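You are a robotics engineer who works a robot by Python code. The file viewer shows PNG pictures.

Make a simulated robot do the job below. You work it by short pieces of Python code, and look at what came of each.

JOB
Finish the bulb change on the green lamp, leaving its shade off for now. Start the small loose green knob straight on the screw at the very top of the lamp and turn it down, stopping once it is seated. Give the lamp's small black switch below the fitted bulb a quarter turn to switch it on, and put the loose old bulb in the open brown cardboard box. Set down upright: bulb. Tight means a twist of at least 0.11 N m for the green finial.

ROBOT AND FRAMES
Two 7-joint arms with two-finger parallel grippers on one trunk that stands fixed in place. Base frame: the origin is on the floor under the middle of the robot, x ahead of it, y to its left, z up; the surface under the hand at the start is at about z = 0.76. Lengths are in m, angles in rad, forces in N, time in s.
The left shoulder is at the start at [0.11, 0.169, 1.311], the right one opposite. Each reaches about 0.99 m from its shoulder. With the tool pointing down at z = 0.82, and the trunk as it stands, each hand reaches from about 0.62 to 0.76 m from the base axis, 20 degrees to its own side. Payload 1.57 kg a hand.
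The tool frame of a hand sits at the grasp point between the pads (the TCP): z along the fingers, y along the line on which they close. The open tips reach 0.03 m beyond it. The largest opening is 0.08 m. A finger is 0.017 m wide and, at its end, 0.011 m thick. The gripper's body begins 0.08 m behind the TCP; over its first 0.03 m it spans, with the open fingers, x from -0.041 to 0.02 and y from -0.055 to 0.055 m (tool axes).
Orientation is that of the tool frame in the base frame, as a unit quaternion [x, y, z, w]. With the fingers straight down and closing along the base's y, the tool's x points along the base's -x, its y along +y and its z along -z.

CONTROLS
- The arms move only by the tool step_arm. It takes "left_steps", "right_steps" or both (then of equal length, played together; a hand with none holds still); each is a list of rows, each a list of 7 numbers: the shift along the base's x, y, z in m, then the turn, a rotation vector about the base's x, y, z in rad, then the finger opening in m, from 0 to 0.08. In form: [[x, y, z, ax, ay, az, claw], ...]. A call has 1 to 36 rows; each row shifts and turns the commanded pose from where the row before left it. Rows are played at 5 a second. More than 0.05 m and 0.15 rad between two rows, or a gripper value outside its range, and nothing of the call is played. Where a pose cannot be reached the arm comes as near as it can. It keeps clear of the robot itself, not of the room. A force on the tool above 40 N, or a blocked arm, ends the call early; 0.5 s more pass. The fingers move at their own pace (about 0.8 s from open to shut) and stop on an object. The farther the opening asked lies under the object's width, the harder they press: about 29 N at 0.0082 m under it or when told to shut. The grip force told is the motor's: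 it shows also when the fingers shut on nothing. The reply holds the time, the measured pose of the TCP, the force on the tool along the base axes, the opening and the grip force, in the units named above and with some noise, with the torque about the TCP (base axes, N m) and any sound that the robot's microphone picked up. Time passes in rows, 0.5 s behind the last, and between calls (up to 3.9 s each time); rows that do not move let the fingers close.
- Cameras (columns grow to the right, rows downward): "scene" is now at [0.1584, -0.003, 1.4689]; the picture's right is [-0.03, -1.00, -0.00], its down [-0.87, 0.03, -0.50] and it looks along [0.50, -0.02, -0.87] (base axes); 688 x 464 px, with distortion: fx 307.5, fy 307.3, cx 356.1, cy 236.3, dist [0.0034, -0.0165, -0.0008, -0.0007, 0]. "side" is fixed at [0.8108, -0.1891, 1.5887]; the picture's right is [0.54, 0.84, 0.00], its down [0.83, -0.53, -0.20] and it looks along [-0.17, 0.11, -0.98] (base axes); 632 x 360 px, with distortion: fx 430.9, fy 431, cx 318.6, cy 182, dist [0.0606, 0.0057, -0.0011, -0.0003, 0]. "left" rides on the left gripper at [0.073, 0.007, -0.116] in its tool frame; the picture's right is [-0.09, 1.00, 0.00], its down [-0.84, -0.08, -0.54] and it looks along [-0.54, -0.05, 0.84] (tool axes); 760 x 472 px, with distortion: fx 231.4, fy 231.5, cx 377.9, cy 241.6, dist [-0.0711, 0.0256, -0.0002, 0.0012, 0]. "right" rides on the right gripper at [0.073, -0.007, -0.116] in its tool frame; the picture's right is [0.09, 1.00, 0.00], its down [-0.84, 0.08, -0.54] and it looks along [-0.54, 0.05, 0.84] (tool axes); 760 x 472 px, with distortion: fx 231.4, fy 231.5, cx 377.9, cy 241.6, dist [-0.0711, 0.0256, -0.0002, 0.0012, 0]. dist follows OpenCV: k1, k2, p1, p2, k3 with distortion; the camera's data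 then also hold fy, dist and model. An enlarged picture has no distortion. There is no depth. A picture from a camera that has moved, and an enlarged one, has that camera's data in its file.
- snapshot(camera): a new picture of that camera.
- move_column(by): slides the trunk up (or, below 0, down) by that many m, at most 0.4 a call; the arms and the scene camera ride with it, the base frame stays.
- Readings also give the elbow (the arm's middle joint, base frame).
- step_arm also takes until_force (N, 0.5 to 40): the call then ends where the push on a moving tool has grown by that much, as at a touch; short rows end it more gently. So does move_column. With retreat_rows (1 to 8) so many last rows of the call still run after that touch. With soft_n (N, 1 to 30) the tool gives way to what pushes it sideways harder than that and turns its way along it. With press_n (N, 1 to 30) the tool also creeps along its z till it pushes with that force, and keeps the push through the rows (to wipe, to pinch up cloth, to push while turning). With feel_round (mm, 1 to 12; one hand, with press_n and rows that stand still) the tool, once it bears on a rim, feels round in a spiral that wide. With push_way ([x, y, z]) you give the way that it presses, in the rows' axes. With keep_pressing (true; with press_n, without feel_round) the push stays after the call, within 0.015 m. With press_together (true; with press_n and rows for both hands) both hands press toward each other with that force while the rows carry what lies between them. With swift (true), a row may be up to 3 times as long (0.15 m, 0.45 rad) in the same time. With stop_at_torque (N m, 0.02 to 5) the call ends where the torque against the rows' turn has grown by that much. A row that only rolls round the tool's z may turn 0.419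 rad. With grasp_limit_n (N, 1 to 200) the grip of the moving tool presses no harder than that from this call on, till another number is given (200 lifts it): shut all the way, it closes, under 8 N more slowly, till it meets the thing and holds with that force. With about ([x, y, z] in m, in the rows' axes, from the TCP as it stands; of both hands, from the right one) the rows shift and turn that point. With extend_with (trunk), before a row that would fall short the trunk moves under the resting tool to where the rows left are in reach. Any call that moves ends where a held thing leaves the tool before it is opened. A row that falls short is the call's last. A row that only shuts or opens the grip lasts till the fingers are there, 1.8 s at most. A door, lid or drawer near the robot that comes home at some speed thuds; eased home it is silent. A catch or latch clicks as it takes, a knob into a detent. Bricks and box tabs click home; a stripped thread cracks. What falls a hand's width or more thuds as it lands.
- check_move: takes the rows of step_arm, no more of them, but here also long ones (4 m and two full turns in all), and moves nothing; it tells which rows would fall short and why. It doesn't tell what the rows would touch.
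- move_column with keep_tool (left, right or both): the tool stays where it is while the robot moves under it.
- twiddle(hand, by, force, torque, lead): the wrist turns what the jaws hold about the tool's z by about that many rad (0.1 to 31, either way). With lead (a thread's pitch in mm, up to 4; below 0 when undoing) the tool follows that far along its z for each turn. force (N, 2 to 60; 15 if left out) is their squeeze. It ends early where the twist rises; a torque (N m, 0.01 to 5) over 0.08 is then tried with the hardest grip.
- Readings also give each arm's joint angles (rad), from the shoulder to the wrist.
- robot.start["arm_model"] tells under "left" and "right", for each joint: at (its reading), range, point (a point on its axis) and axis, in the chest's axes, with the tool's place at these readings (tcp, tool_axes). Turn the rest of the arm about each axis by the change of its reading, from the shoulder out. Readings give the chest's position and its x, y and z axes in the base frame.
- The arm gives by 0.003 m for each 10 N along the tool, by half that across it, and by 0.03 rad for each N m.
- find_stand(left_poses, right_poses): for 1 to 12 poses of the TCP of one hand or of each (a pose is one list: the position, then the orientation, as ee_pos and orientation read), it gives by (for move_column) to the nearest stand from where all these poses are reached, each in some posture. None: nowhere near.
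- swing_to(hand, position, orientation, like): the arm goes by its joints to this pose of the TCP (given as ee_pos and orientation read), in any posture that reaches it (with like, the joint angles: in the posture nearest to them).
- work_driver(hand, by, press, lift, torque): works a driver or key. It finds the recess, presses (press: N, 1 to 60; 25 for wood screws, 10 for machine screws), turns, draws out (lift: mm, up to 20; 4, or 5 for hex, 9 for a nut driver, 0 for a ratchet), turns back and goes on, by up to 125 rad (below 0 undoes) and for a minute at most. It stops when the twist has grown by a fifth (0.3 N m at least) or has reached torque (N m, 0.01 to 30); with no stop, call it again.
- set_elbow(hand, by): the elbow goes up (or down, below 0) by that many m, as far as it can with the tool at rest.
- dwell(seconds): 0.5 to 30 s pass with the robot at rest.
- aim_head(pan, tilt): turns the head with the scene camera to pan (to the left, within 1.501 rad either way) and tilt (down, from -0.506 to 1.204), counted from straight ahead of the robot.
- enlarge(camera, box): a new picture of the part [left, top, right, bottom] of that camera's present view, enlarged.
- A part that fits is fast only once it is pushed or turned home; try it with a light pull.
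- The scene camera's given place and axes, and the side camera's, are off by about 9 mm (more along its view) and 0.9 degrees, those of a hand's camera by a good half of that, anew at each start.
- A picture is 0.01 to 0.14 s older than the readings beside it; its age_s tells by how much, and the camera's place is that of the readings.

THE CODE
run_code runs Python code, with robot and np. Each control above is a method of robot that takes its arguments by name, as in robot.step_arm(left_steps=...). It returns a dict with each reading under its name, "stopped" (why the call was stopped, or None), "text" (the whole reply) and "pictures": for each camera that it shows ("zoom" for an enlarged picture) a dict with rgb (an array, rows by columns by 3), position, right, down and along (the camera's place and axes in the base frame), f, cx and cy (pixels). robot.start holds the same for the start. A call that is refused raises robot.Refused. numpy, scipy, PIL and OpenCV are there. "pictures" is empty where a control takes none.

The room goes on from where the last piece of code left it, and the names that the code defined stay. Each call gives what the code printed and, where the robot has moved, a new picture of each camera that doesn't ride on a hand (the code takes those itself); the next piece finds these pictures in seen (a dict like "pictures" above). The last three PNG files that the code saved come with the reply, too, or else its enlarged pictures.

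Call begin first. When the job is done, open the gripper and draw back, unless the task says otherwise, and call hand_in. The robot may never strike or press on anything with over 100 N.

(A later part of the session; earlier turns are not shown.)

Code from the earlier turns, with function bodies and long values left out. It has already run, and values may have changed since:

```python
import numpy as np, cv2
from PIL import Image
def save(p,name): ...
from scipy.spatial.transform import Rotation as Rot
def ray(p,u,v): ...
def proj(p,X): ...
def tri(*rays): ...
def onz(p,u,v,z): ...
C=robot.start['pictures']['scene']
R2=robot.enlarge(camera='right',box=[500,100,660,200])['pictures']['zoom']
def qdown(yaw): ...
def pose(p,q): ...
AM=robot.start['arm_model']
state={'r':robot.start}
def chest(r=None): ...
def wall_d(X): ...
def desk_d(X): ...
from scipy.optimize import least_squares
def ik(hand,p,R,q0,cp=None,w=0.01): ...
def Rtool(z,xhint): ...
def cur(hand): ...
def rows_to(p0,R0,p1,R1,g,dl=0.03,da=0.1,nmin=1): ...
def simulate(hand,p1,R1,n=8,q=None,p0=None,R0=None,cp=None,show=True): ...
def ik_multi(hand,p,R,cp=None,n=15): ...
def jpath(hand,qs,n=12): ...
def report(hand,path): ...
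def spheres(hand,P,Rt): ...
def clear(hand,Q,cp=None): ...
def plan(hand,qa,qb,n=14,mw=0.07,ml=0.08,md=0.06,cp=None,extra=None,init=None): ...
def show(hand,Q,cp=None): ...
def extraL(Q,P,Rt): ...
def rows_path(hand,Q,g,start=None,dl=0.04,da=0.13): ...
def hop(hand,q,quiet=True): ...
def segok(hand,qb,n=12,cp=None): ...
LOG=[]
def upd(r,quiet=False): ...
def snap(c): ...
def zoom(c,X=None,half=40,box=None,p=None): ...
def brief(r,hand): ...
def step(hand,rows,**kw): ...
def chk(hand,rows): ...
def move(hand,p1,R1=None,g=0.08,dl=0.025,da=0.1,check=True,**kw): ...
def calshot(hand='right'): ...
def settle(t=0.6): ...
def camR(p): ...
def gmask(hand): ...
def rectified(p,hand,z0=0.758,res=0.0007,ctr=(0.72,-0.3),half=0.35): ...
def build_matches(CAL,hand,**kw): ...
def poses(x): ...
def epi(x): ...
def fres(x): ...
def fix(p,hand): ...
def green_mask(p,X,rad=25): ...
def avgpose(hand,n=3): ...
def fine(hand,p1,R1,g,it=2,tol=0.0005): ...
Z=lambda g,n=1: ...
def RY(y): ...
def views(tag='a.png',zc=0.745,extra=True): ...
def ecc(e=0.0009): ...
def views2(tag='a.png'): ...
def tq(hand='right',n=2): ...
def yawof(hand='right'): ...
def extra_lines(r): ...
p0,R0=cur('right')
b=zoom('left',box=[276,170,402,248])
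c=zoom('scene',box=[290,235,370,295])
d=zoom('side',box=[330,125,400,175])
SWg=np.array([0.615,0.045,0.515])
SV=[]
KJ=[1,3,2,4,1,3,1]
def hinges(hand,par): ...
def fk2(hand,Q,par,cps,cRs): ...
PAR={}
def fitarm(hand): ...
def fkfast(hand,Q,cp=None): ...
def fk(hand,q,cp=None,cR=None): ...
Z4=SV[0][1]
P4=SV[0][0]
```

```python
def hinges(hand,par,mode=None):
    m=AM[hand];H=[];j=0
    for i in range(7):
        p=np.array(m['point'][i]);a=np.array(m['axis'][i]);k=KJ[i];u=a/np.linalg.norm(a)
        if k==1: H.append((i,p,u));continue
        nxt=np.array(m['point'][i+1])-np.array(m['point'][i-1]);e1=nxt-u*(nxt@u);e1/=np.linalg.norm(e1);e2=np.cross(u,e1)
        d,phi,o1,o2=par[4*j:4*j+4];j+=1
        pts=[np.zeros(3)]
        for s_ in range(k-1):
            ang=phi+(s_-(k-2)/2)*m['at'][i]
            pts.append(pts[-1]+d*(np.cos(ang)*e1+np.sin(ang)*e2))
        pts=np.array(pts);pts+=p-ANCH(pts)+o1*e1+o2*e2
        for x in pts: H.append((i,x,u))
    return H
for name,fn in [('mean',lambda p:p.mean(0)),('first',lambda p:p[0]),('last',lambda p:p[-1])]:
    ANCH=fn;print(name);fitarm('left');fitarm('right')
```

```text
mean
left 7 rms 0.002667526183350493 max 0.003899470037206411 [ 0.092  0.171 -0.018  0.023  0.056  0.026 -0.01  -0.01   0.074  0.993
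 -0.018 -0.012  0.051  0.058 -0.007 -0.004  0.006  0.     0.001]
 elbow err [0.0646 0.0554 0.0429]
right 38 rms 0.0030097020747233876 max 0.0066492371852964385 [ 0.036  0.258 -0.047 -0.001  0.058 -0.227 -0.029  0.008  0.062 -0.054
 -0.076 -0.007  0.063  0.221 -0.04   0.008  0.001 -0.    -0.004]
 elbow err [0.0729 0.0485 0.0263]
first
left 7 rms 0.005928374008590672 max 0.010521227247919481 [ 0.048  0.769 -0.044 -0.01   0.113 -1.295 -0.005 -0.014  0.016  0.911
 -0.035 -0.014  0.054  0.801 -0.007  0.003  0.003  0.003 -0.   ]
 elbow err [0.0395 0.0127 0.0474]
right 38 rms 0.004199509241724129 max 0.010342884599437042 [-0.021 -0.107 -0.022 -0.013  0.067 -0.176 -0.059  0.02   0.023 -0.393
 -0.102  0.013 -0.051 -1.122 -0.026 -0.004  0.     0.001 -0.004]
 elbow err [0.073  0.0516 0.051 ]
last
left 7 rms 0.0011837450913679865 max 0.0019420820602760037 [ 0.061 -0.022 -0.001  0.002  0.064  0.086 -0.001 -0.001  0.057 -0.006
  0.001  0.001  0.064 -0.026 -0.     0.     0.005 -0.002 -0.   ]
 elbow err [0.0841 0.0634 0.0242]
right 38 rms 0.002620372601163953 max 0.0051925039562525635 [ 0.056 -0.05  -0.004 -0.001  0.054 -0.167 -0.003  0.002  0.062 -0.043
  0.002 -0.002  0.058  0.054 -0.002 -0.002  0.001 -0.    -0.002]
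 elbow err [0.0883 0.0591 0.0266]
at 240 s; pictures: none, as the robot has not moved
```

```python
LAMP=np.array([0.6157,0.089])
W=np.array([0.616,0.047,0.51])
def swposes(theta,side,angs,back=0.02):
    z0=np.array([np.sin(theta),np.cos(theta),0]);R0=Rtool(z0,side*np.array([np.cos(theta),-np.sin(theta),0]))
    out=[]
    for a in angs:
        Ry_=Rot.from_rotvec([0,a,0]).as_matrix();out.append((W+Ry_@(-back*z0),Ry_@R0))
    return out
rgR=np.array(AM['right']['range'])
def marg(q): return np.min(np.minimum(q-rgR[:,0],rgR[:,1]-q)/(rgR[:,1]-rgR[:,0]))
c0=chest()[0]
res=[]
for theta in [0.8,1.0]:
  for side in [1,-1]:
    for dz in [-0.15,-0.25,-0.35,-0.45]:
        cp=c0+[0,0,dz];PS=swposes(theta,side,[0,0.4,0.8,1.2,1.65])
        best=None
        for m,q in ik_multi('right',PS[0][0],PS[0][1],cp,n=5)[:3]:
            qs=[q];ok=True
            for p,R in PS[1:]:
                q,e=ik('right',p,R,q,cp);qs.append(q);ok&=e<0.002
            if not ok: continue
            w,dl,dd,db,P,Rt=clear('right',np.array(qs),cp)
            mm=min(marg(q) for q in qs)
            if best is None or mm>best[0]: best=(mm,qs,dd.min(),db.min())
        if best: print(theta,side,dz,'marg %.2f desk %.3f body %.3f'%(best[0],best[2],best[3]),np.round(best[1][0],2),np.round(best[1][-1],2));res.append((theta,side,dz,best))
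        else: print(theta,side,dz,'none')
```

```text
0.8 1 -0.15 none
0.8 1 -0.25 marg 0.00 desk 0.020 body -0.022 [-0.51  0.03  0.22  0.24 -0.44  0.23 -0.77] [-0.57  0.31  0.38  0.1  -1.96  0.55  1.5 ]
0.8 1 -0.35 marg 0.04 desk 0.017 body -0.010 [-0.32 -0.    0.24  0.4  -1.14  0.15  0.06] [-0.33  0.29  0.3   0.26 -1.9   0.63  1.93]
0.8 1 -0.45 marg 0.00 desk 0.017 body -0.012 [-0.12  0.01  0.2   0.52 -1.91  0.22  0.91] [-0.56  0.34  0.49  0.24 -1.71  0.68  2.02]
0.8 -1 -0.15 none
0.8 -1 -0.25 marg 0.08 desk 0.025 body -0.043 [ 0.83 -0.04 -0.36  0.26  0.9  -0.42 -0.53] [ 0.48  0.27 -0.32  0.18  0.35 -0.56  1.66]
0.8 -1 -0.35 marg 0.01 desk 0.023 body -0.018 [-0.02 -0.01 -0.02  0.43  1.41 -0.25  0.17] [ 0.04  0.27 -0.    0.32  0.87 -0.67  1.98]
0.8 -1 -0.45 marg 0.00 desk 0.018 body -0.020 [ 0.02 -0.01 -0.1   0.53  0.98 -0.33  0.62] [-0.38  0.32  0.38  0.29  1.41 -0.68  2.14]
1.0 1 -0.15 none
1.0 1 -0.25 marg 0.08 desk 0.049 body -0.014 [-0.53  0.    0.15  0.28 -0.11  0.14 -1.18] [-0.52  0.27  0.32  0.21  1.02 -0.58 -1.35]
1.0 1 -0.35 marg 0.02 desk 0.045 body -0.007 [-0.51 -0.04  0.26  0.43 -0.24 -0.   -0.82] [-0.51  0.29  0.38  0.27  1.15 -0.66 -1.13]
1.0 1 -0.45 none
1.0 -1 -0.15 none
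1.0 -1 -0.25 marg 0.07 desk 0.051 body -0.059 [ 0.41 -0.04 -0.28  0.3   1.35 -0.28 -0.58] [ 0.36  0.27 -0.32  0.21  0.15 -0.59  1.77]
1.0 -1 -0.35 marg 0.00 desk 0.045 body -0.008 [-0.5  -0.04  0.23  0.43  0.42 -0.01  1.62] [-0.33  0.29  0.25  0.3   1.02 -0.67  2.05]
1.0 -1 -0.45 none
at 240 s; pictures: none, as the robot has not moved
```

```python
TH=1.05;DZ=-0.27
cp=c0+[0,0,DZ]
PS=swposes(TH,1,np.linspace(0,1.65,9))
q=np.array([-0.53,0,0.15,0.28,-0.11,0.14,-1.18]);qs=[]
for p,R in PS:
    q,e=ik('right',p,R,q,cp);qs.append(q)
show('right',np.array(qs),cp)
pp,RP=swposes(TH,1,[0],back=0.11)[0]
qpre,e=ik('right',pp,RP,qs[0],cp);print(qpre,e);show('right',np.array([qpre]),cp)
def extraR(Q,P,Rt): return 5*np.maximum(P[:,3:,1]-0.03,0).ravel()
Q=plan('right',state['r']['right_joint angles'],qpre,n=12,ml=0.03,md=0.07,extra=extraR);show('right',Q)
```

```text
0 [-0.48 -0.01  0.11  0.33 -0.11  0.1  -1.24] tcp [0.6  0.04 0.51] z [0.87 0.5  0.  ] wr [ 0.36 -0.1   0.51] el [ 0.16 -0.18  0.61] w0.24 l-0.01 d0.15 b-0.01
1 [-0.56 -0.03  0.21  0.4   0.07 -0.03 -1.11] tcp [0.6  0.04 0.51] z [ 0.85  0.5  -0.18] wr [ 0.37 -0.1   0.56] el [ 0.16 -0.21  0.63] w0.23 l-0.02 d0.15 b-0.00
2 [-0.57 -0.03  0.31  0.44  0.34 -0.14 -1.07] tcp [0.6  0.04 0.52] z [ 0.79  0.5  -0.35] wr [ 0.38 -0.11  0.6 ] el [ 0.18 -0.22  0.64] w0.23 l-0.02 d0.14 b-0.00
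3 [-0.53 -0.01  0.37  0.46  0.62 -0.24 -1.07] tcp [0.6  0.04 0.52] z [ 0.71  0.5  -0.5 ] wr [ 0.4  -0.11  0.64] el [ 0.2  -0.23  0.66] w0.22 l-0.03 d0.13 b-0.01
4 [-0.49  0.03  0.4   0.46  0.85 -0.32 -1.08] tcp [0.6  0.04 0.52] z [ 0.59  0.5  -0.64] wr [ 0.43 -0.11  0.67] el [ 0.23 -0.22  0.67] w0.22 l-0.03 d0.13 b-0.01
5 [-0.48  0.08  0.41  0.44  1.01 -0.41 -1.09] tcp [0.61 0.04 0.52] z [ 0.45  0.5  -0.74] wr [ 0.47 -0.11  0.7 ] el [ 0.26 -0.21  0.68] w0.21 l-0.03 d0.11 b-0.01
6 [-0.5   0.13  0.4   0.39  1.11 -0.48 -1.12] tcp [0.61 0.04 0.53] z [ 0.28  0.5  -0.82] wr [ 0.51 -0.11  0.72] el [ 0.29 -0.19  0.7 ] w0.21 l-0.03 d0.10 b-0.00
7 [-0.51  0.2   0.37  0.33  1.1  -0.55 -1.17] tcp [0.61 0.04 0.53] z [ 0.11  0.5  -0.86] wr [ 0.55 -0.11  0.74] el [ 0.32 -0.17  0.72] w0.21 l-0.03 d0.09 b0.01
8 [-0.49  0.28  0.31  0.24  0.96 -0.61 -1.26] tcp [0.62 0.04 0.53] z [-0.07  0.5  -0.86] wr [ 0.59 -0.1   0.74] el [ 0.36 -0.14  0.74] w0.21 l-0.03 d0.05 b0.03
[-0.4074 -0.1066  0.1311  0.4024 -0.0965  0.0997 -1.2285] 3.73420815098764e-06
0 [-0.41 -0.11  0.13  0.4  -0.1   0.1  -1.23] tcp [ 0.52 -0.01  0.51] z [0.87 0.5  0.  ] wr [ 0.28 -0.14  0.51] el [ 0.09 -0.22  0.62] w0.33 l0.03 d0.18 b0.00
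0 [ 0.61  0.64 -0.64 -0.13  0.38 -0.4  -0.79] tcp [ 0.61 -0.03  0.85] z [-0.01  0.01 -1.  ] wr [ 0.59 -0.05  1.11] el [ 0.39 -0.17  1.21] w0.26 l0.09 d0.11 b0.13
1 [ 0.6   0.57 -0.56 -0.08  0.27 -0.41 -0.89] tcp [ 0.65 -0.02  0.85] z [ 0.04  0.16 -0.99] wr [ 0.61 -0.07  1.11] el [ 0.4  -0.18  1.18] w0.23 l0.08 d0.10 b0.13
2 [ 0.57  0.5  -0.49 -0.02  0.19 -0.41 -1.  ] tcp [0.69 0.   0.85] z [ 0.11  0.3  -0.95] wr [ 0.63 -0.09  1.09] el [ 0.41 -0.19  1.15] w0.20 l0.08 d0.08 b0.13
3 [ 0.52  0.44 -0.43  0.04  0.15 -0.4  -1.11] tcp [0.73 0.01 0.84] z [ 0.22  0.41 -0.89] wr [ 0.63 -0.1   1.07] el [ 0.4  -0.19  1.11] w0.16 l0.07 d0.07 b0.12
4 [ 0.44  0.37 -0.37  0.1   0.13 -0.38 -1.22] tcp [0.76 0.03 0.84] z [ 0.37  0.47 -0.8 ] wr [ 0.63 -0.1   1.04] el [ 0.39 -0.18  1.07] w0.13 l0.07 d0.07 b0.10
5 [ 0.33  0.31 -0.32  0.17  0.11 -0.34 -1.31] tcp [0.78 0.03 0.84] z [ 0.54  0.48 -0.69] wr [ 0.61 -0.1   1.01] el [ 0.37 -0.15  1.02] w0.11 l0.08 d0.07 b0.08
6 [ 0.18  0.24 -0.26  0.23  0.09 -0.27 -1.34] tcp [0.79 0.03 0.83] z [ 0.71  0.42 -0.56] wr [ 0.58 -0.08  0.96] el [ 0.34 -0.13  0.98] w0.11 l0.08 d0.07 b0.05
7 [ 0.02  0.18 -0.19  0.28  0.06 -0.2  -1.33] tcp [0.77 0.02 0.82] z [ 0.84  0.33 -0.43] wr [ 0.53 -0.06  0.92] el [ 0.3  -0.11  0.95] w0.13 l0.05 d0.07 b0.02
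8 [-0.12  0.12 -0.11  0.32  0.04 -0.13 -1.34] tcp [0.74 0.01 0.81] z [ 0.92  0.26 -0.29] wr [ 0.49 -0.06  0.88] el [ 0.25 -0.12  0.92] w0.17 l0.03 d0.07 b-0.00
9 [-0.23  0.07 -0.01  0.35 -0.01 -0.06 -1.4 ] tcp [ 0.71 -0.02  0.81] z [ 0.96  0.24 -0.17] wr [ 0.44 -0.08  0.85] el [ 0.21 -0.14  0.9 ] w0.21 l0.03 d0.07 b-0.01
10 [-0.33 -0.01  0.08  0.37 -0.06  0.01 -1.4 ] tcp [ 0.64 -0.03  0.8 ] z [ 0.95  0.31 -0.07] wr [ 0.38 -0.11  0.82] el [ 0.16 -0.18  0.89] w0.26 l0.03 d0.10 b-0.01
11 [-0.35 -0.06  0.12  0.39 -0.1   0.06 -1.4 ] tcp [ 0.58 -0.03  0.79] z [ 0.92  0.4  -0.02] wr [ 0.33 -0.14  0.8 ] el [ 0.12 -0.2   0.89] w0.30 l0.03 d0.14 b-0.00
12 [-0.41 -0.11  0.13  0.4  -0.1   0.1  -1.23] tcp [ 0.52 -0.01  0.78] z [0.87 0.5  0.  ] wr [ 0.28 -0.14  0.78] el [ 0.09 -0.22  0.89] w0.33 l0.03 d0.18 b0.00
at 240 s; pictures: none, as the robot has not moved
```

```python
r=robot.move_column(by=0.12);upd(r,True);brief(r,'right');settle()
pp,RP=swposes(TH,1,[0],back=0.115)[0]
qpre,e=ik('right',pp,RP,qpre,cp);print(qpre,e)
Q=plan('right',state['r']['right_joint angles'],qpre,n=12,mw=0.12,ml=0.1,md=0.14,extra=extraR);show('right',Q)
def segok(hand,qb,n=12,cp=None):
    Qs=np.linspace(np.array(state['r'][hand+'_joint angles']),qb,n)
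    w,dl,dd,db,P,Rt=clear(hand,Qs,cp)
    print('seg clearance wall %.3f lamp %.3f desk %.3f body %.3f'%(w.min(),dl.min(),dd.min(),db.min()))
    return w.min(),dl.min(),dd.min()
```

```text
stop None | t 242.4 p [0.6164, -0.0314, 0.9708] q [-0.604, 0.797, 0.004, 0.0] F [-0.3, 0.8, -0.7] T [-0.02, 0.0, 0.02] w 0.0602 0.1 j [0.597, 0.656, -0.635, -0.134, 0.417, -0.396, -0.808] el [0.4677, -0.1127, 1.3222] chest [0.0036, 0.001, 1.3579]
[-0.4025 -0.1117  0.1326  0.4056 -0.0955  0.1007 -1.228 ] 1.5247973371394378e-07
0 [ 0.6   0.66 -0.64 -0.13  0.42 -0.4  -0.81] tcp [ 0.62 -0.03  0.97] z [ 0.    0.01 -1.  ] wr [ 0.59 -0.05  1.24] el [ 0.39 -0.16  1.34] w0.26 l0.21 d0.20 b0.13
1 [ 0.59  0.58 -0.55 -0.09  0.33 -0.41 -0.9 ] tcp [ 0.65 -0.02  0.96] z [ 0.    0.18 -0.98] wr [ 0.61 -0.08  1.22] el [ 0.41 -0.19  1.3 ] w0.24 l0.20 d0.19 b0.13
2 [ 0.57  0.51 -0.47 -0.04  0.29 -0.41 -0.98] tcp [ 0.67 -0.    0.95] z [ 0.04  0.34 -0.94] wr [ 0.63 -0.1   1.2 ] el [ 0.41 -0.2   1.26] w0.21 l0.19 d0.17 b0.13
3 [ 0.51  0.44 -0.39  0.02  0.29 -0.41 -1.07] tcp [0.7  0.01 0.94] z [ 0.12  0.47 -0.87] wr [ 0.64 -0.12  1.17] el [ 0.41 -0.2   1.22] w0.18 l0.17 d0.16 b0.12
4 [ 0.44  0.37 -0.33  0.08  0.31 -0.4  -1.16] tcp [0.73 0.02 0.93] z [ 0.23  0.56 -0.8 ] wr [ 0.63 -0.13  1.13] el [ 0.4  -0.19  1.18] w0.16 l0.16 d0.15 b0.10
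5 [ 0.34  0.31 -0.27  0.14  0.35 -0.37 -1.24] tcp [0.75 0.03 0.92] z [ 0.38  0.59 -0.71] wr [ 0.62 -0.12  1.09] el [ 0.38 -0.17  1.13] w0.14 l0.15 d0.14 b0.08
6 [ 0.21  0.25 -0.21  0.21  0.38 -0.33 -1.32] tcp [0.76 0.03 0.91] z [ 0.56  0.56 -0.62] wr [ 0.59 -0.11  1.06] el [ 0.34 -0.15  1.1 ] w0.13 l0.14 d0.14 b0.05
7 [ 0.06  0.18 -0.15  0.27  0.38 -0.26 -1.32] tcp [0.75 0.03 0.9 ] z [ 0.71  0.48 -0.51] wr [ 0.54 -0.09  1.02] el [ 0.3  -0.13  1.06] w0.14 l0.13 d0.14 b0.03
8 [-0.09  0.13 -0.08  0.31  0.36 -0.19 -1.28] tcp [0.73 0.02 0.89] z [ 0.83  0.39 -0.41] wr [ 0.49 -0.08  0.99] el [ 0.26 -0.13  1.03] w0.16 l0.11 d0.14 b0.00
9 [-0.24  0.07 -0.01  0.34  0.29 -0.12 -1.26] tcp [0.7  0.01 0.89] z [ 0.89  0.32 -0.31] wr [ 0.44 -0.08  0.96] el [ 0.22 -0.14  1.02] w0.20 l0.10 d0.14 b-0.01
10 [-0.37 -0.01  0.08  0.38  0.18 -0.03 -1.24] tcp [ 0.64 -0.01  0.9 ] z [ 0.92  0.34 -0.16] wr [ 0.38 -0.1   0.93] el [ 0.16 -0.17  1.  ] w0.25 l0.10 d0.16 b-0.01
11 [-0.4  -0.06  0.11  0.39  0.04  0.04 -1.23] tcp [ 0.58 -0.01  0.9 ] z [ 0.91  0.41 -0.07] wr [ 0.33 -0.12  0.91] el [ 0.12 -0.2   1.  ] w0.29 l0.10 d0.19 b-0.00
12 [-0.4  -0.11  0.13  0.41 -0.1   0.1  -1.23] tcp [ 0.52 -0.01  0.9 ] z [0.87 0.5  0.  ] wr [ 0.28 -0.15  0.9 ] el [ 0.08 -0.22  1.01] w0.33 l0.11 d0.22 b0.00
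at 243 s; pictures: scene, side
```

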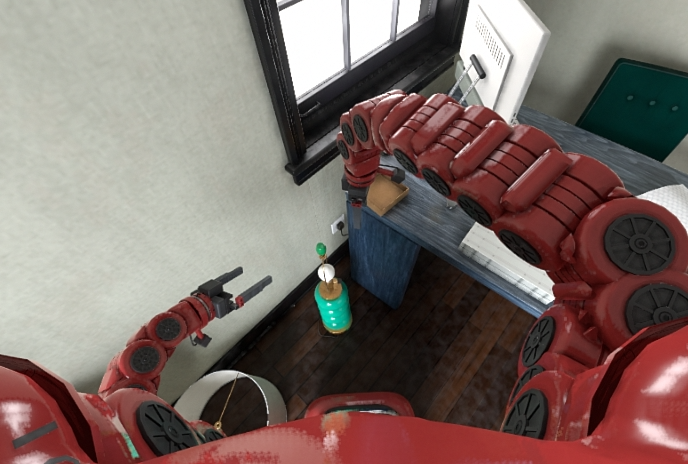

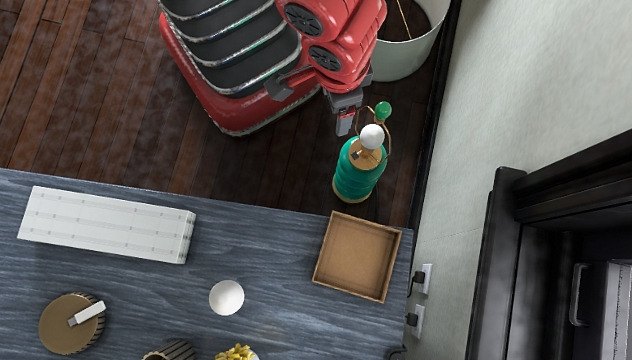

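```python
for i in [3,6,8,10,12]:
    c=segok('right',Q[i])
    if min(c)<0.07: print('held back');break
    try: r=hop('right',Q[i])
    except robot.Refused as ex: print('refused',ex);break
    extra_lines(r)
    if r['stopped']: break
```

```text
seg clearance wall 0.178 lamp 0.175 desk 0.160 body 0.116
stop None q [ 0.5   0.44 -0.38  0.02  0.29 -0.41 -1.08] want [ 0.51  0.44 -0.39  0.02  0.29 -0.41 -1.07] tcp [0.7029, 0.0103, 0.9395] fk [0.7032 0.01   0.9422] el [0.4939, -0.1728, 1.2093] [ 0.409 -0.197  1.224] F [-0.4, 0.4, -0.5] t 245.8
seg clearance wall 0.119 lamp 0.145 desk 0.143 body 0.054
stop None q [ 0.18  0.25 -0.18  0.22  0.42 -0.33 -1.32] want [ 0.21  0.25 -0.21  0.21  0.38 -0.33 -1.32] tcp [0.7598, 0.0285, 0.913] fk [0.7629 0.0275 0.9184] el [0.4297, -0.1414, 1.075] [ 0.346 -0.152  1.1  ] F [0.0, -0.5, 0.4] t 248.6
seg clearance wall 0.130 lamp 0.118 desk 0.137 body 0.002
stop None q [-0.09  0.13 -0.08  0.32  0.35 -0.19 -1.28] want [-0.09  0.13 -0.08  0.31  0.36 -0.19 -1.28] tcp [0.7297, 0.0182, 0.8989] fk [0.733  0.019  0.9045] el [0.3298, -0.112, 0.9991] [ 0.26  -0.128  1.037] F [0.8, 0.8, 0.8] t 250.2
seg clearance wall 0.162 lamp 0.096 desk 0.130 body -0.018
stop None q [-0.35 -0.    0.07  0.38  0.26 -0.04 -1.35] want [-0.37 -0.01  0.08  0.38  0.18 -0.03 -1.24] tcp [0.6355, -0.007, 0.897] fk [ 0.6382 -0.0039  0.9053] el [0.2219, -0.1601, 0.9522] [ 0.164 -0.17   1.005] F [-0.7, 0.1, 0.7] t 251.8
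seg clearance wall 0.244 lamp 0.105 desk 0.167 body -0.015
stop None q [-0.39 -0.11  0.12  0.41 -0.17  0.1  -1.19] want [-0.4  -0.11  0.13  0.41 -0.1   0.1  -1.23] tcp [0.5166, -0.01, 0.898] fk [ 0.5144 -0.0051  0.9002] el [0.1295, -0.2123, 0.9411] [ 0.081 -0.216  1.007] F [0.1, -0.2, -0.2] t 254.0
at 254 s; pictures: scene, side
```

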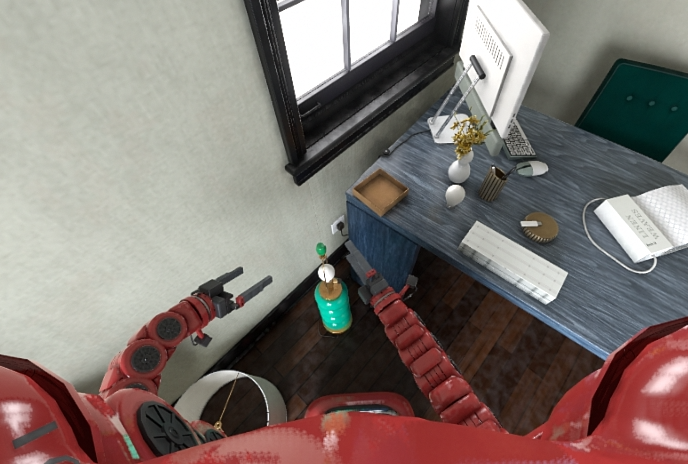

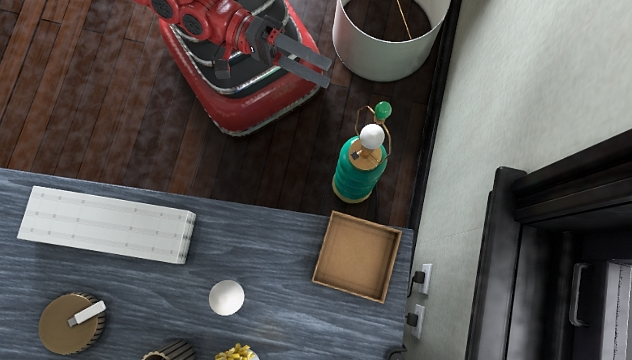

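```python
r=robot.move_column(by=-0.2);upd(r,True);brief(r,'right');settle()
print(cur('left')[0],state['r']['left_elbow'])
p=fix(snap('right'),'right');save(p,'a.png');SWa=fix(zoom('right',W,39,p=p),'right');save(SWa,'b.png')
```

```text
stop None | t 257.0 p [0.5181, -0.0098, 0.6982] q [-0.612, 0.355, -0.354, 0.612] F [-0.2, -0.3, -0.3] T [-0.02, -0.03, -0.01] w 0.0602 0.0 j [-0.403, -0.112, 0.12, 0.408, -0.117, 0.098, -1.229] el [0.1303, -0.2118, 0.7447] chest [0.0009, 0.0002, 1.1614]
[0.4621 0.2474 0.722 ] [0.0937, 0.3326, 0.8403]
at 258 s; pictures: scene, side, a.png, b.png
```

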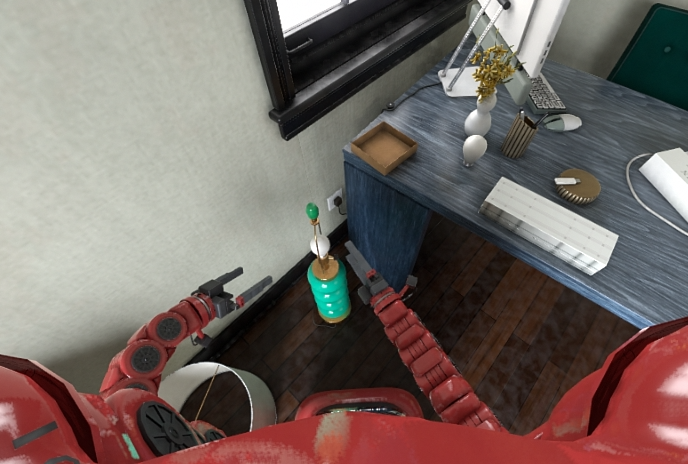

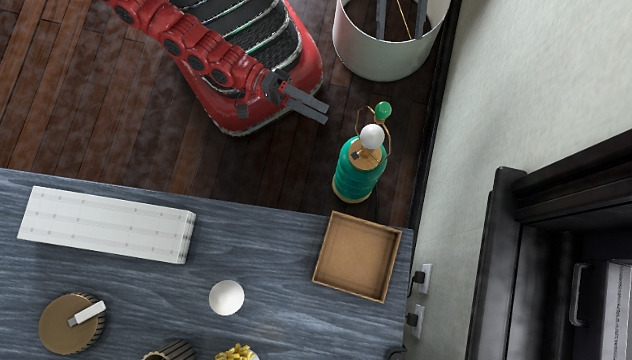

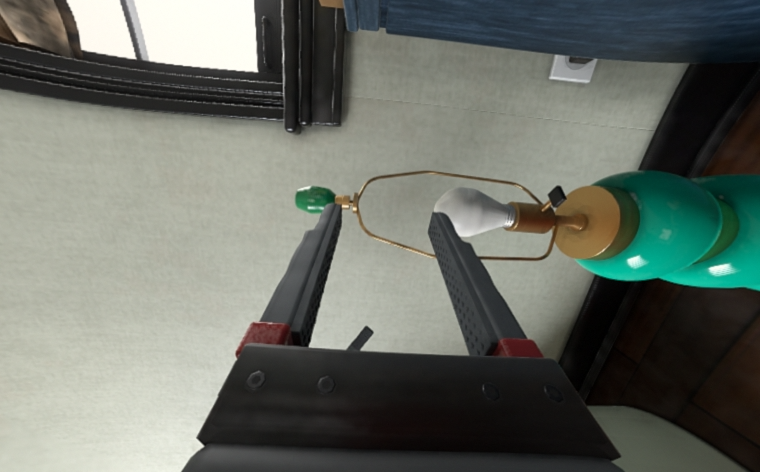

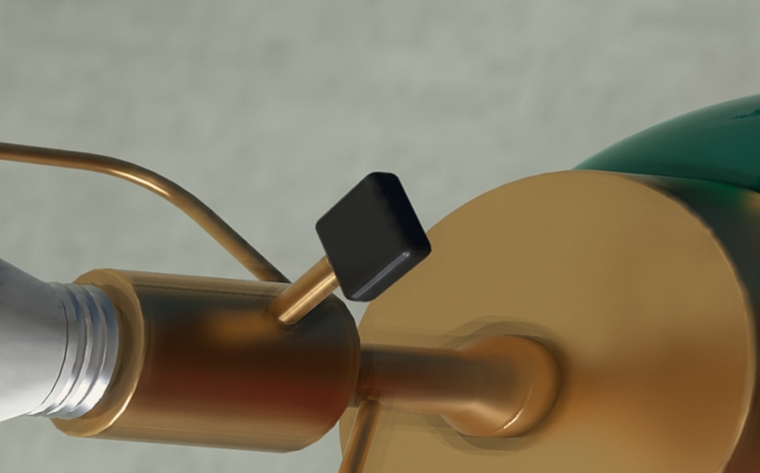

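```python
r=robot.move_column(by=-0.1);upd(r,True);brief(r,'right');settle()
SWb=fix(zoom('right',W,39),'right')
r=robot.move_column(by=float(0.51-cur('right')[0][2]));upd(r,True);brief(r,'right');settle()
print(cur('left')[0],state['r']['left_elbow'])
p=fix(snap('right'),'right');save(p,'a.png');SWc=fix(zoom('right',W,39,p=p),'right')
Image.fromarray(np.vstack([SWb['rgb'],SWc['rgb']])).save('b.png')
save(zoom('left',W,50),'c.png')
```

```text
stop None | t 259.4 p [0.517, -0.0101, 0.5988] q [0.612, -0.355, 0.353, -0.612] F [-0.2, 0.6, 0.2] T [0.02, 0.03, 0.0] w 0.0602 0.0 j [-0.405, -0.113, 0.122, 0.41, -0.108, 0.094, -1.234] el [0.1321, -0.2129, 0.6434] chest [0.002, 0.0002, 1.0601]
stop None | t 261.6 p [0.5162, -0.0101, 0.5098] q [0.612, -0.355, 0.353, -0.612] F [0.3, 0.8, 0.3] T [-0.02, 0.01, 0.0] w 0.0602 0.0 j [-0.405, -0.113, 0.122, 0.41, -0.11, 0.096, -1.232] el [0.128, -0.2136, 0.5572] chest [0.0017, 0.0005, 0.9718]
[0.4624 0.248  0.5327] [0.0936, 0.3305, 0.6486]
at 262 s; pictures: scene, side, a.png, b.png, c.png
```

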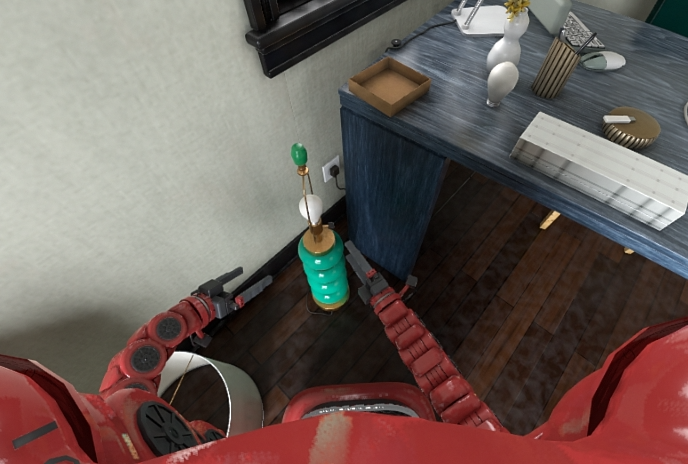

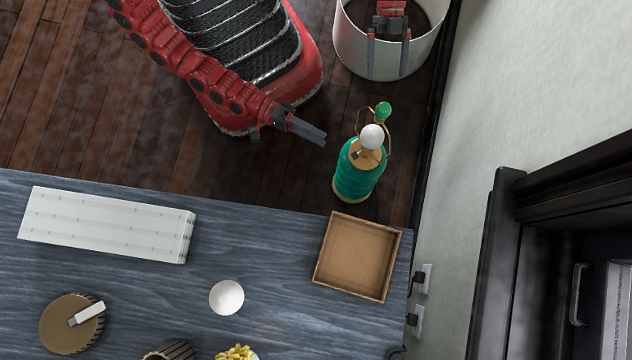

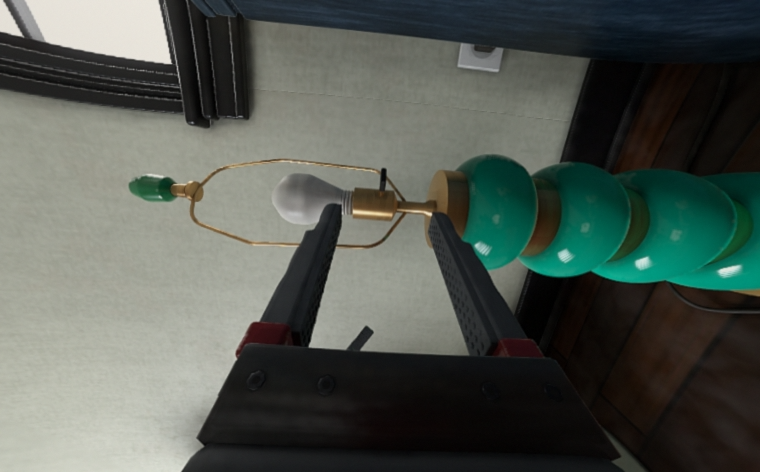

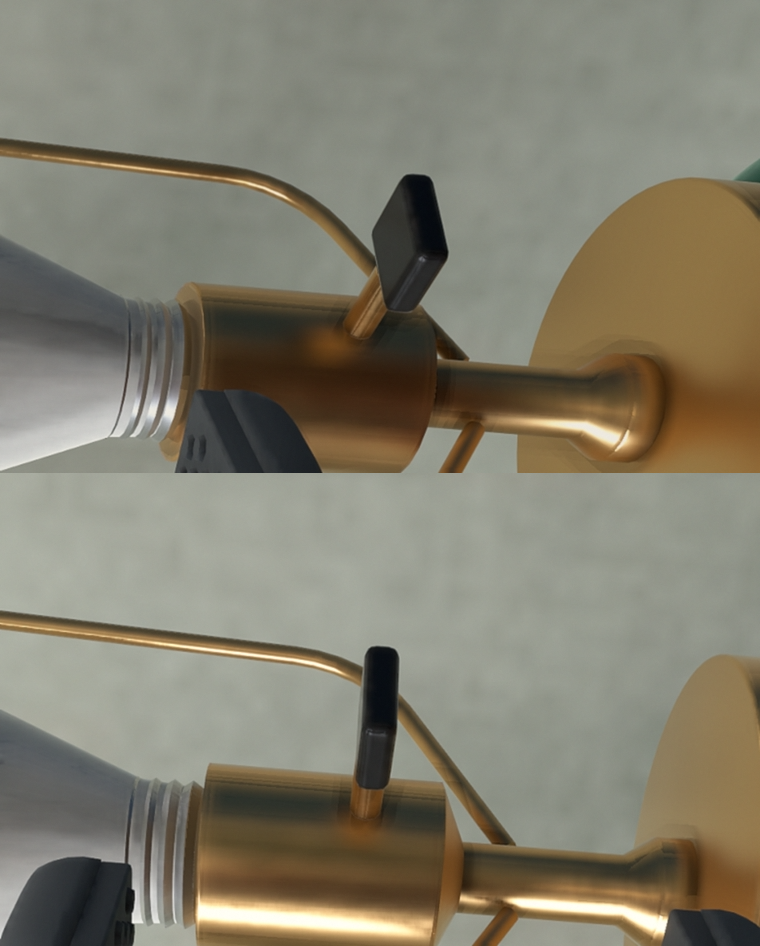

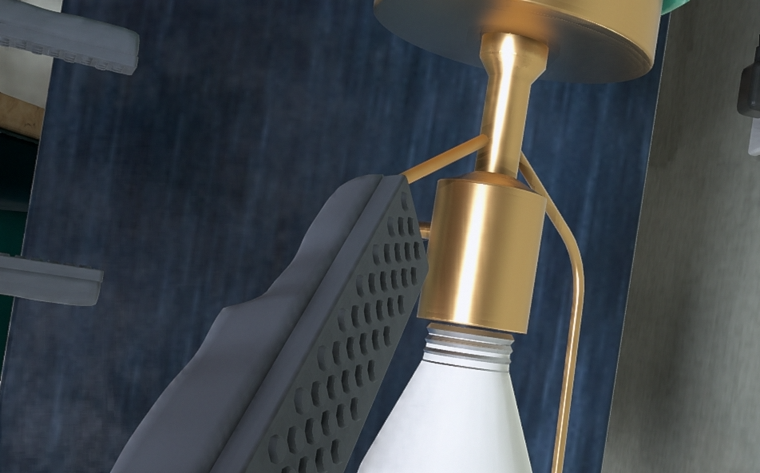

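```python
W,e=tri(ray(SWa,374,236),ray(SWb,410,243),ray(SWc,378,244),ray(Z4,376,251));print(W,e)
Sb,e=tri(ray(SWa,282,312),ray(SWb,357,326),ray(Z4,392,312));print('stem root',Sb,e)
for q in [(344,234),(400,223),(408,268),(352,280)]: print(onz(Z4,*q,W[2]+0.002))
print('plate',tri(ray(SWa,515,385),ray(SWb,625,405)))
pl,Rl=cur('left')
Rl2=Rot.from_rotvec([0,0,-0.28]).as_matrix()@Rl
r=move('left',pl+[-0.01,-0.025,0.0],Rl2,g=0.08)
settle();save(zoom('left',W,45),'a.png')
```

```text
[0.6168 0.0483 0.5096] [0.001, 0.0012, 0.0007, 0.0014]
stem root [0.6154 0.0706 0.5101] [0.0011, 0.0011, 0.0016]
[0.6257 0.0412 0.5116]
[0.6068 0.041  0.5116]
[0.6064 0.0567 0.5116]
[0.6258 0.0573 0.5116]
plate (array([0.6149, 0.0865, 0.4472]), [0.0002, 0.0002])
check: every row is in reach
stop None | t 263.3 p [0.4505, 0.2241, 0.5343] q [0.257, 0.841, -0.251, 0.404] F [0.3, -1.2, -0.2] T [0.0, 0.0, 0.02] w 0.0798 0.1 j [0.716, -0.014, 0.391, 0.51, 1.744, -0.485, -0.887] el [0.124, 0.3399, 0.641] chest [0.0019, 0.0005, 0.9719]
  >> left joints allow a turn about the tool's z of: [2.094, -4.014]
at 264 s; pictures: scene, side, a.png
```

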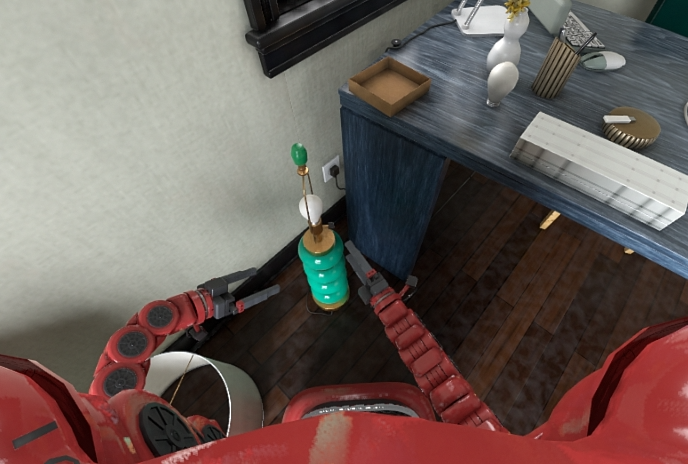

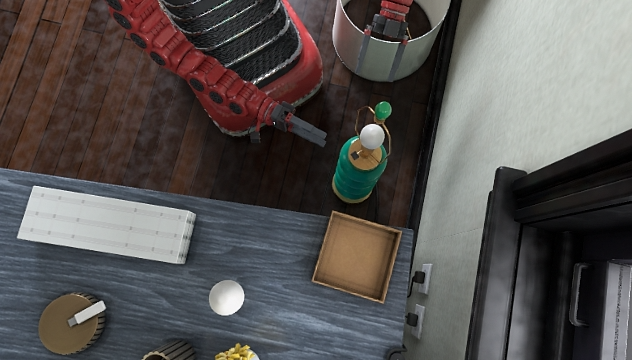

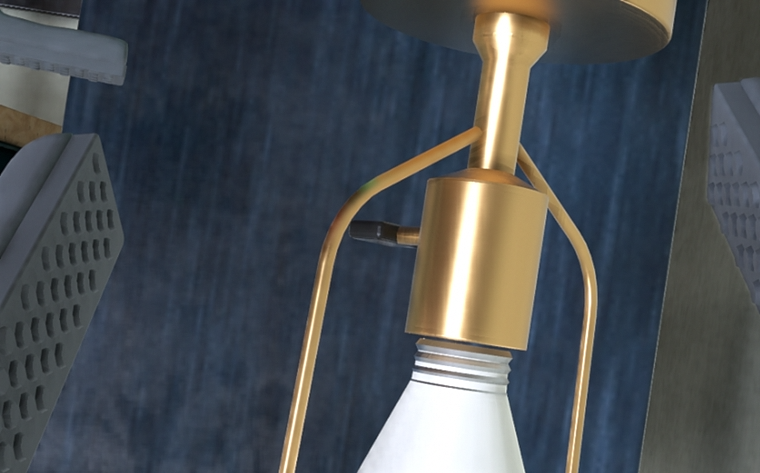

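```python
W=np.array([0.6163,0.0485,0.5098]);AX=np.array([-0.015,1,0]);AX/=np.linalg.norm(AX)
z0=np.array([np.sin(TH),np.cos(TH),0]);RS=Rtool(z0,[np.cos(TH),-np.sin(TH),0]);BACK=0.018
PS0=W-BACK*z0
def turn_rows(p,R,ang,n,g,Wc=None):
    Wc=W if Wc is None else Wc
    rows=[];pp=p
    for i in range(1,n+1):
        pn=Wc+Rot.from_rotvec(AX*ang*i/n).apply(p-Wc);rows.append([float(x) for x in np.r_[pn-pp,AX*ang/n,g]]);pp=pn
    return rows
p0,R0=cur('right')
rows=rows_to(p0,R0,PS0,RS,0.026,0.03)+turn_rows(PS0,RS,1.75,18,0.0)
chk('right',rows)
chk('right',rows_to(p0,R0,PS0,RS,0.026,0.03)+turn_rows(PS0,RS,-1.6,18,0.0))
r=move('right',W-0.062*z0,RS,g=0.026,dl=0.012,until_force=4)
avgpose('right',2)
def sview(tag):
    p,R=cur('right')
    a=fix(zoom('right',box=[308,160,468,259]),'right');im=a['rgb'].copy()
    for X,col in [(W,(255,0,0)),(p+BACK*R[:,2],(0,255,0))]:
        u,v=proj(a,X);cv2.drawMarker(im,(int(u),int(v)),col,cv2.MARKER_CROSS,12,1)
    b=zoom('left',W,42);c=zoom('scene',W+[-0.008,0.004,-0.012],39);d=zoom('side',W+[-0.008,0.004,-0.012],30)
    out=np.zeros((473+460,1520,3),np.uint8)
    for x,(i,j) in zip([im,b['rgb'],c['rgb'],d['rgb']],[(0,0),(0,760),(473,0),(473,760)]):
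        x=x[:473 if i==0 else 460];out[i:i+x.shape[0],j:j+x.shape[1]]=x
    Image.fromarray(out).save(tag);return a,b,c,d
SA=sview('a.png')
```

```text
check: every row is in reach
check: right hand would fall short: row 11, 12, 13, 14, 15, 16, 17, 18, 19, 20, 21, 22 (row 11: the arm can't take that pose from this posture; short by 0.002 m and 0.087 rad; the last pose is in reach with the trunk moved by -0.35 m; with extend_with the robot looks for a place from which the rows are in reach)
check: every row is in reach
stop None | t 266.5 p [0.5618, 0.0165, 0.5126] q [0.612, -0.356, 0.353, -0.612] F [-0.1, 0.3, -0.4] T [-0.01, 0.0, -0.01] w 0.0262 0.0 j [-0.449, -0.059, 0.11, 0.379, -0.127, 0.084, -1.229] el [0.1725, -0.1895, 0.554] chest [0.002, 0.0006, 0.9719]
  >> right joints allow a turn about the tool's z of: [5.236, -2.443]
at 268 s; pictures: scene, side, a.png
```

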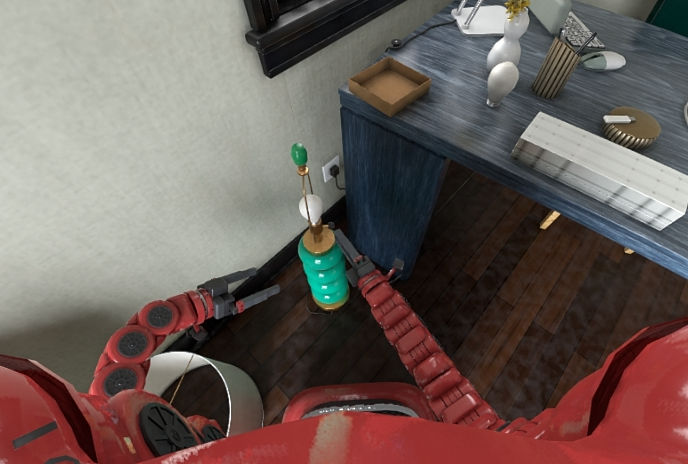

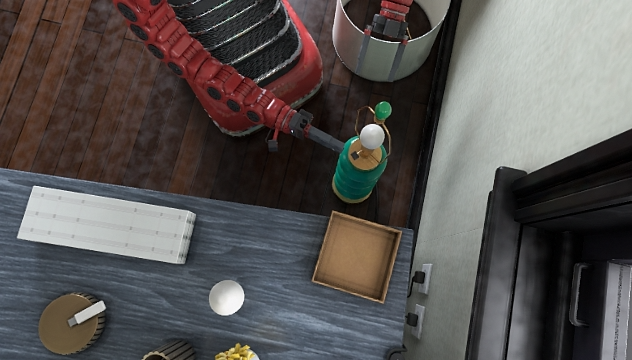

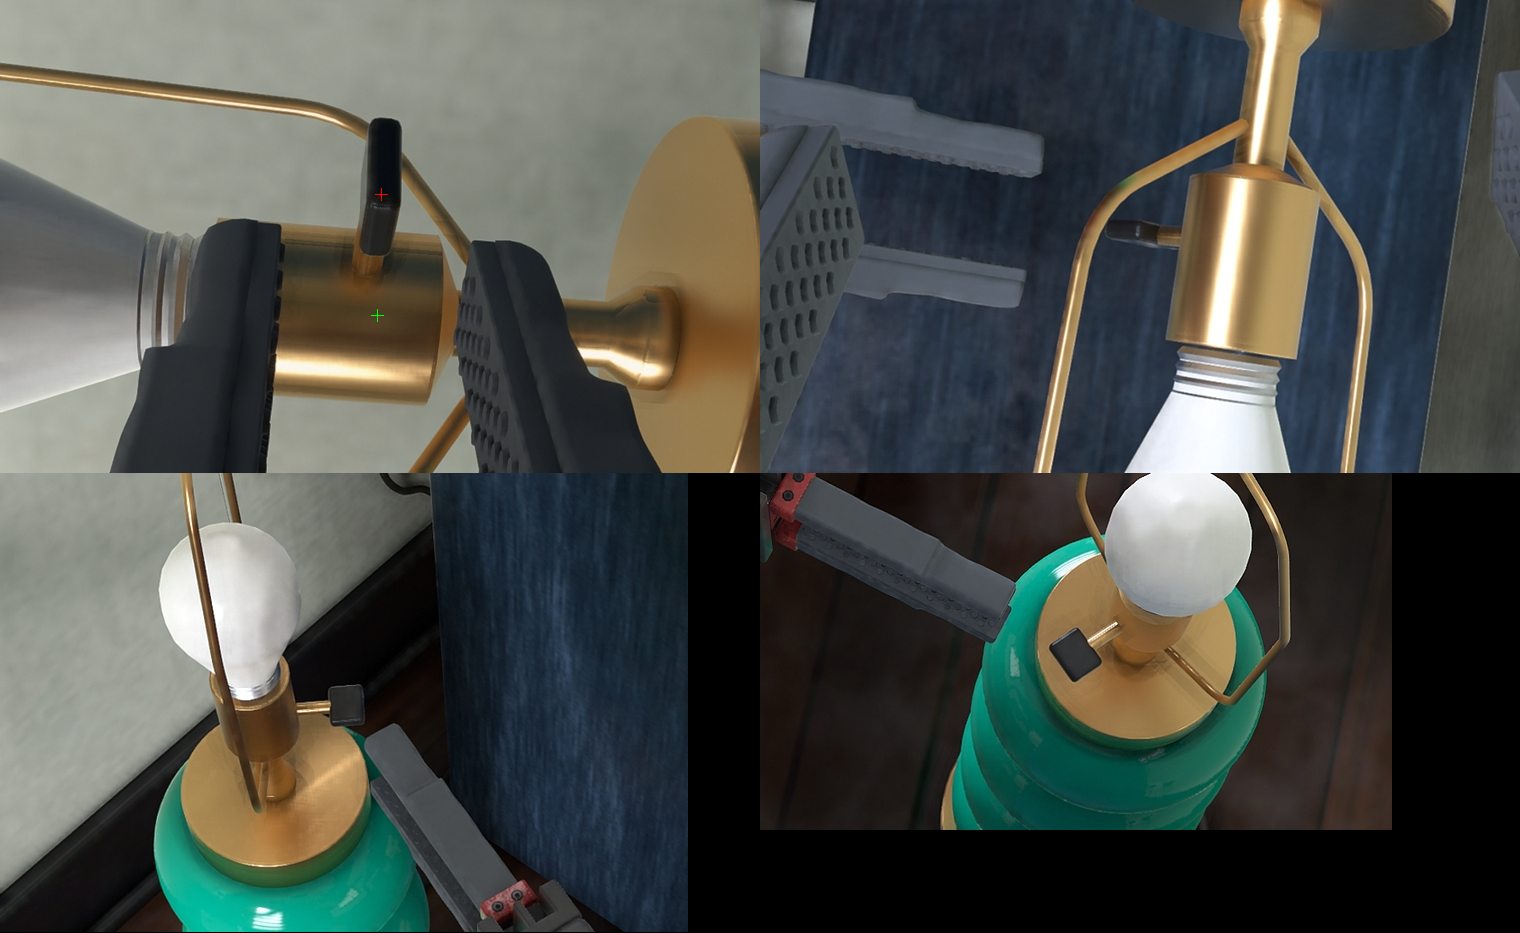

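```python
W2,e=tri(ray(SA[0],380,187),ray(SWa,374,236),ray(SWb,410,243),ray(SWc,378,244),ray(Z4,376,251));print(W2,e)
W=np.array([0.6167,0.0480,0.5097])
PS0=W-BACK*z0
r=move('right',PS0,RS,g=0.026,dl=0.008,until_force=3)
print(avgpose('right',2)[0],PS0)
SB=sview('a.png')
```

```text
[0.6169 0.0481 0.5098] [0.0007, 0.0008, 0.0013, 0.0006, 0.0015]
check: every row is in reach
stop None | t 269.8 p [0.6017, 0.0401, 0.5076] q [-0.612, 0.355, -0.354, 0.612] F [-0.3, 0.1, 0.2] T [0.0, -0.01, 0.01] w 0.0262 0.0 j [-0.475, -0.005, 0.098, 0.33, -0.147, 0.096, -1.232] el [0.2146, -0.1643, 0.5542] chest [0.0022, 0.0007, 0.9719]
  >> right joints allow a turn about the tool's z of: [5.061, -2.269]
[0.6011 0.0394 0.5076] [0.6011 0.039  0.5097]
at 271 s; pictures: scene, side, a.png
```

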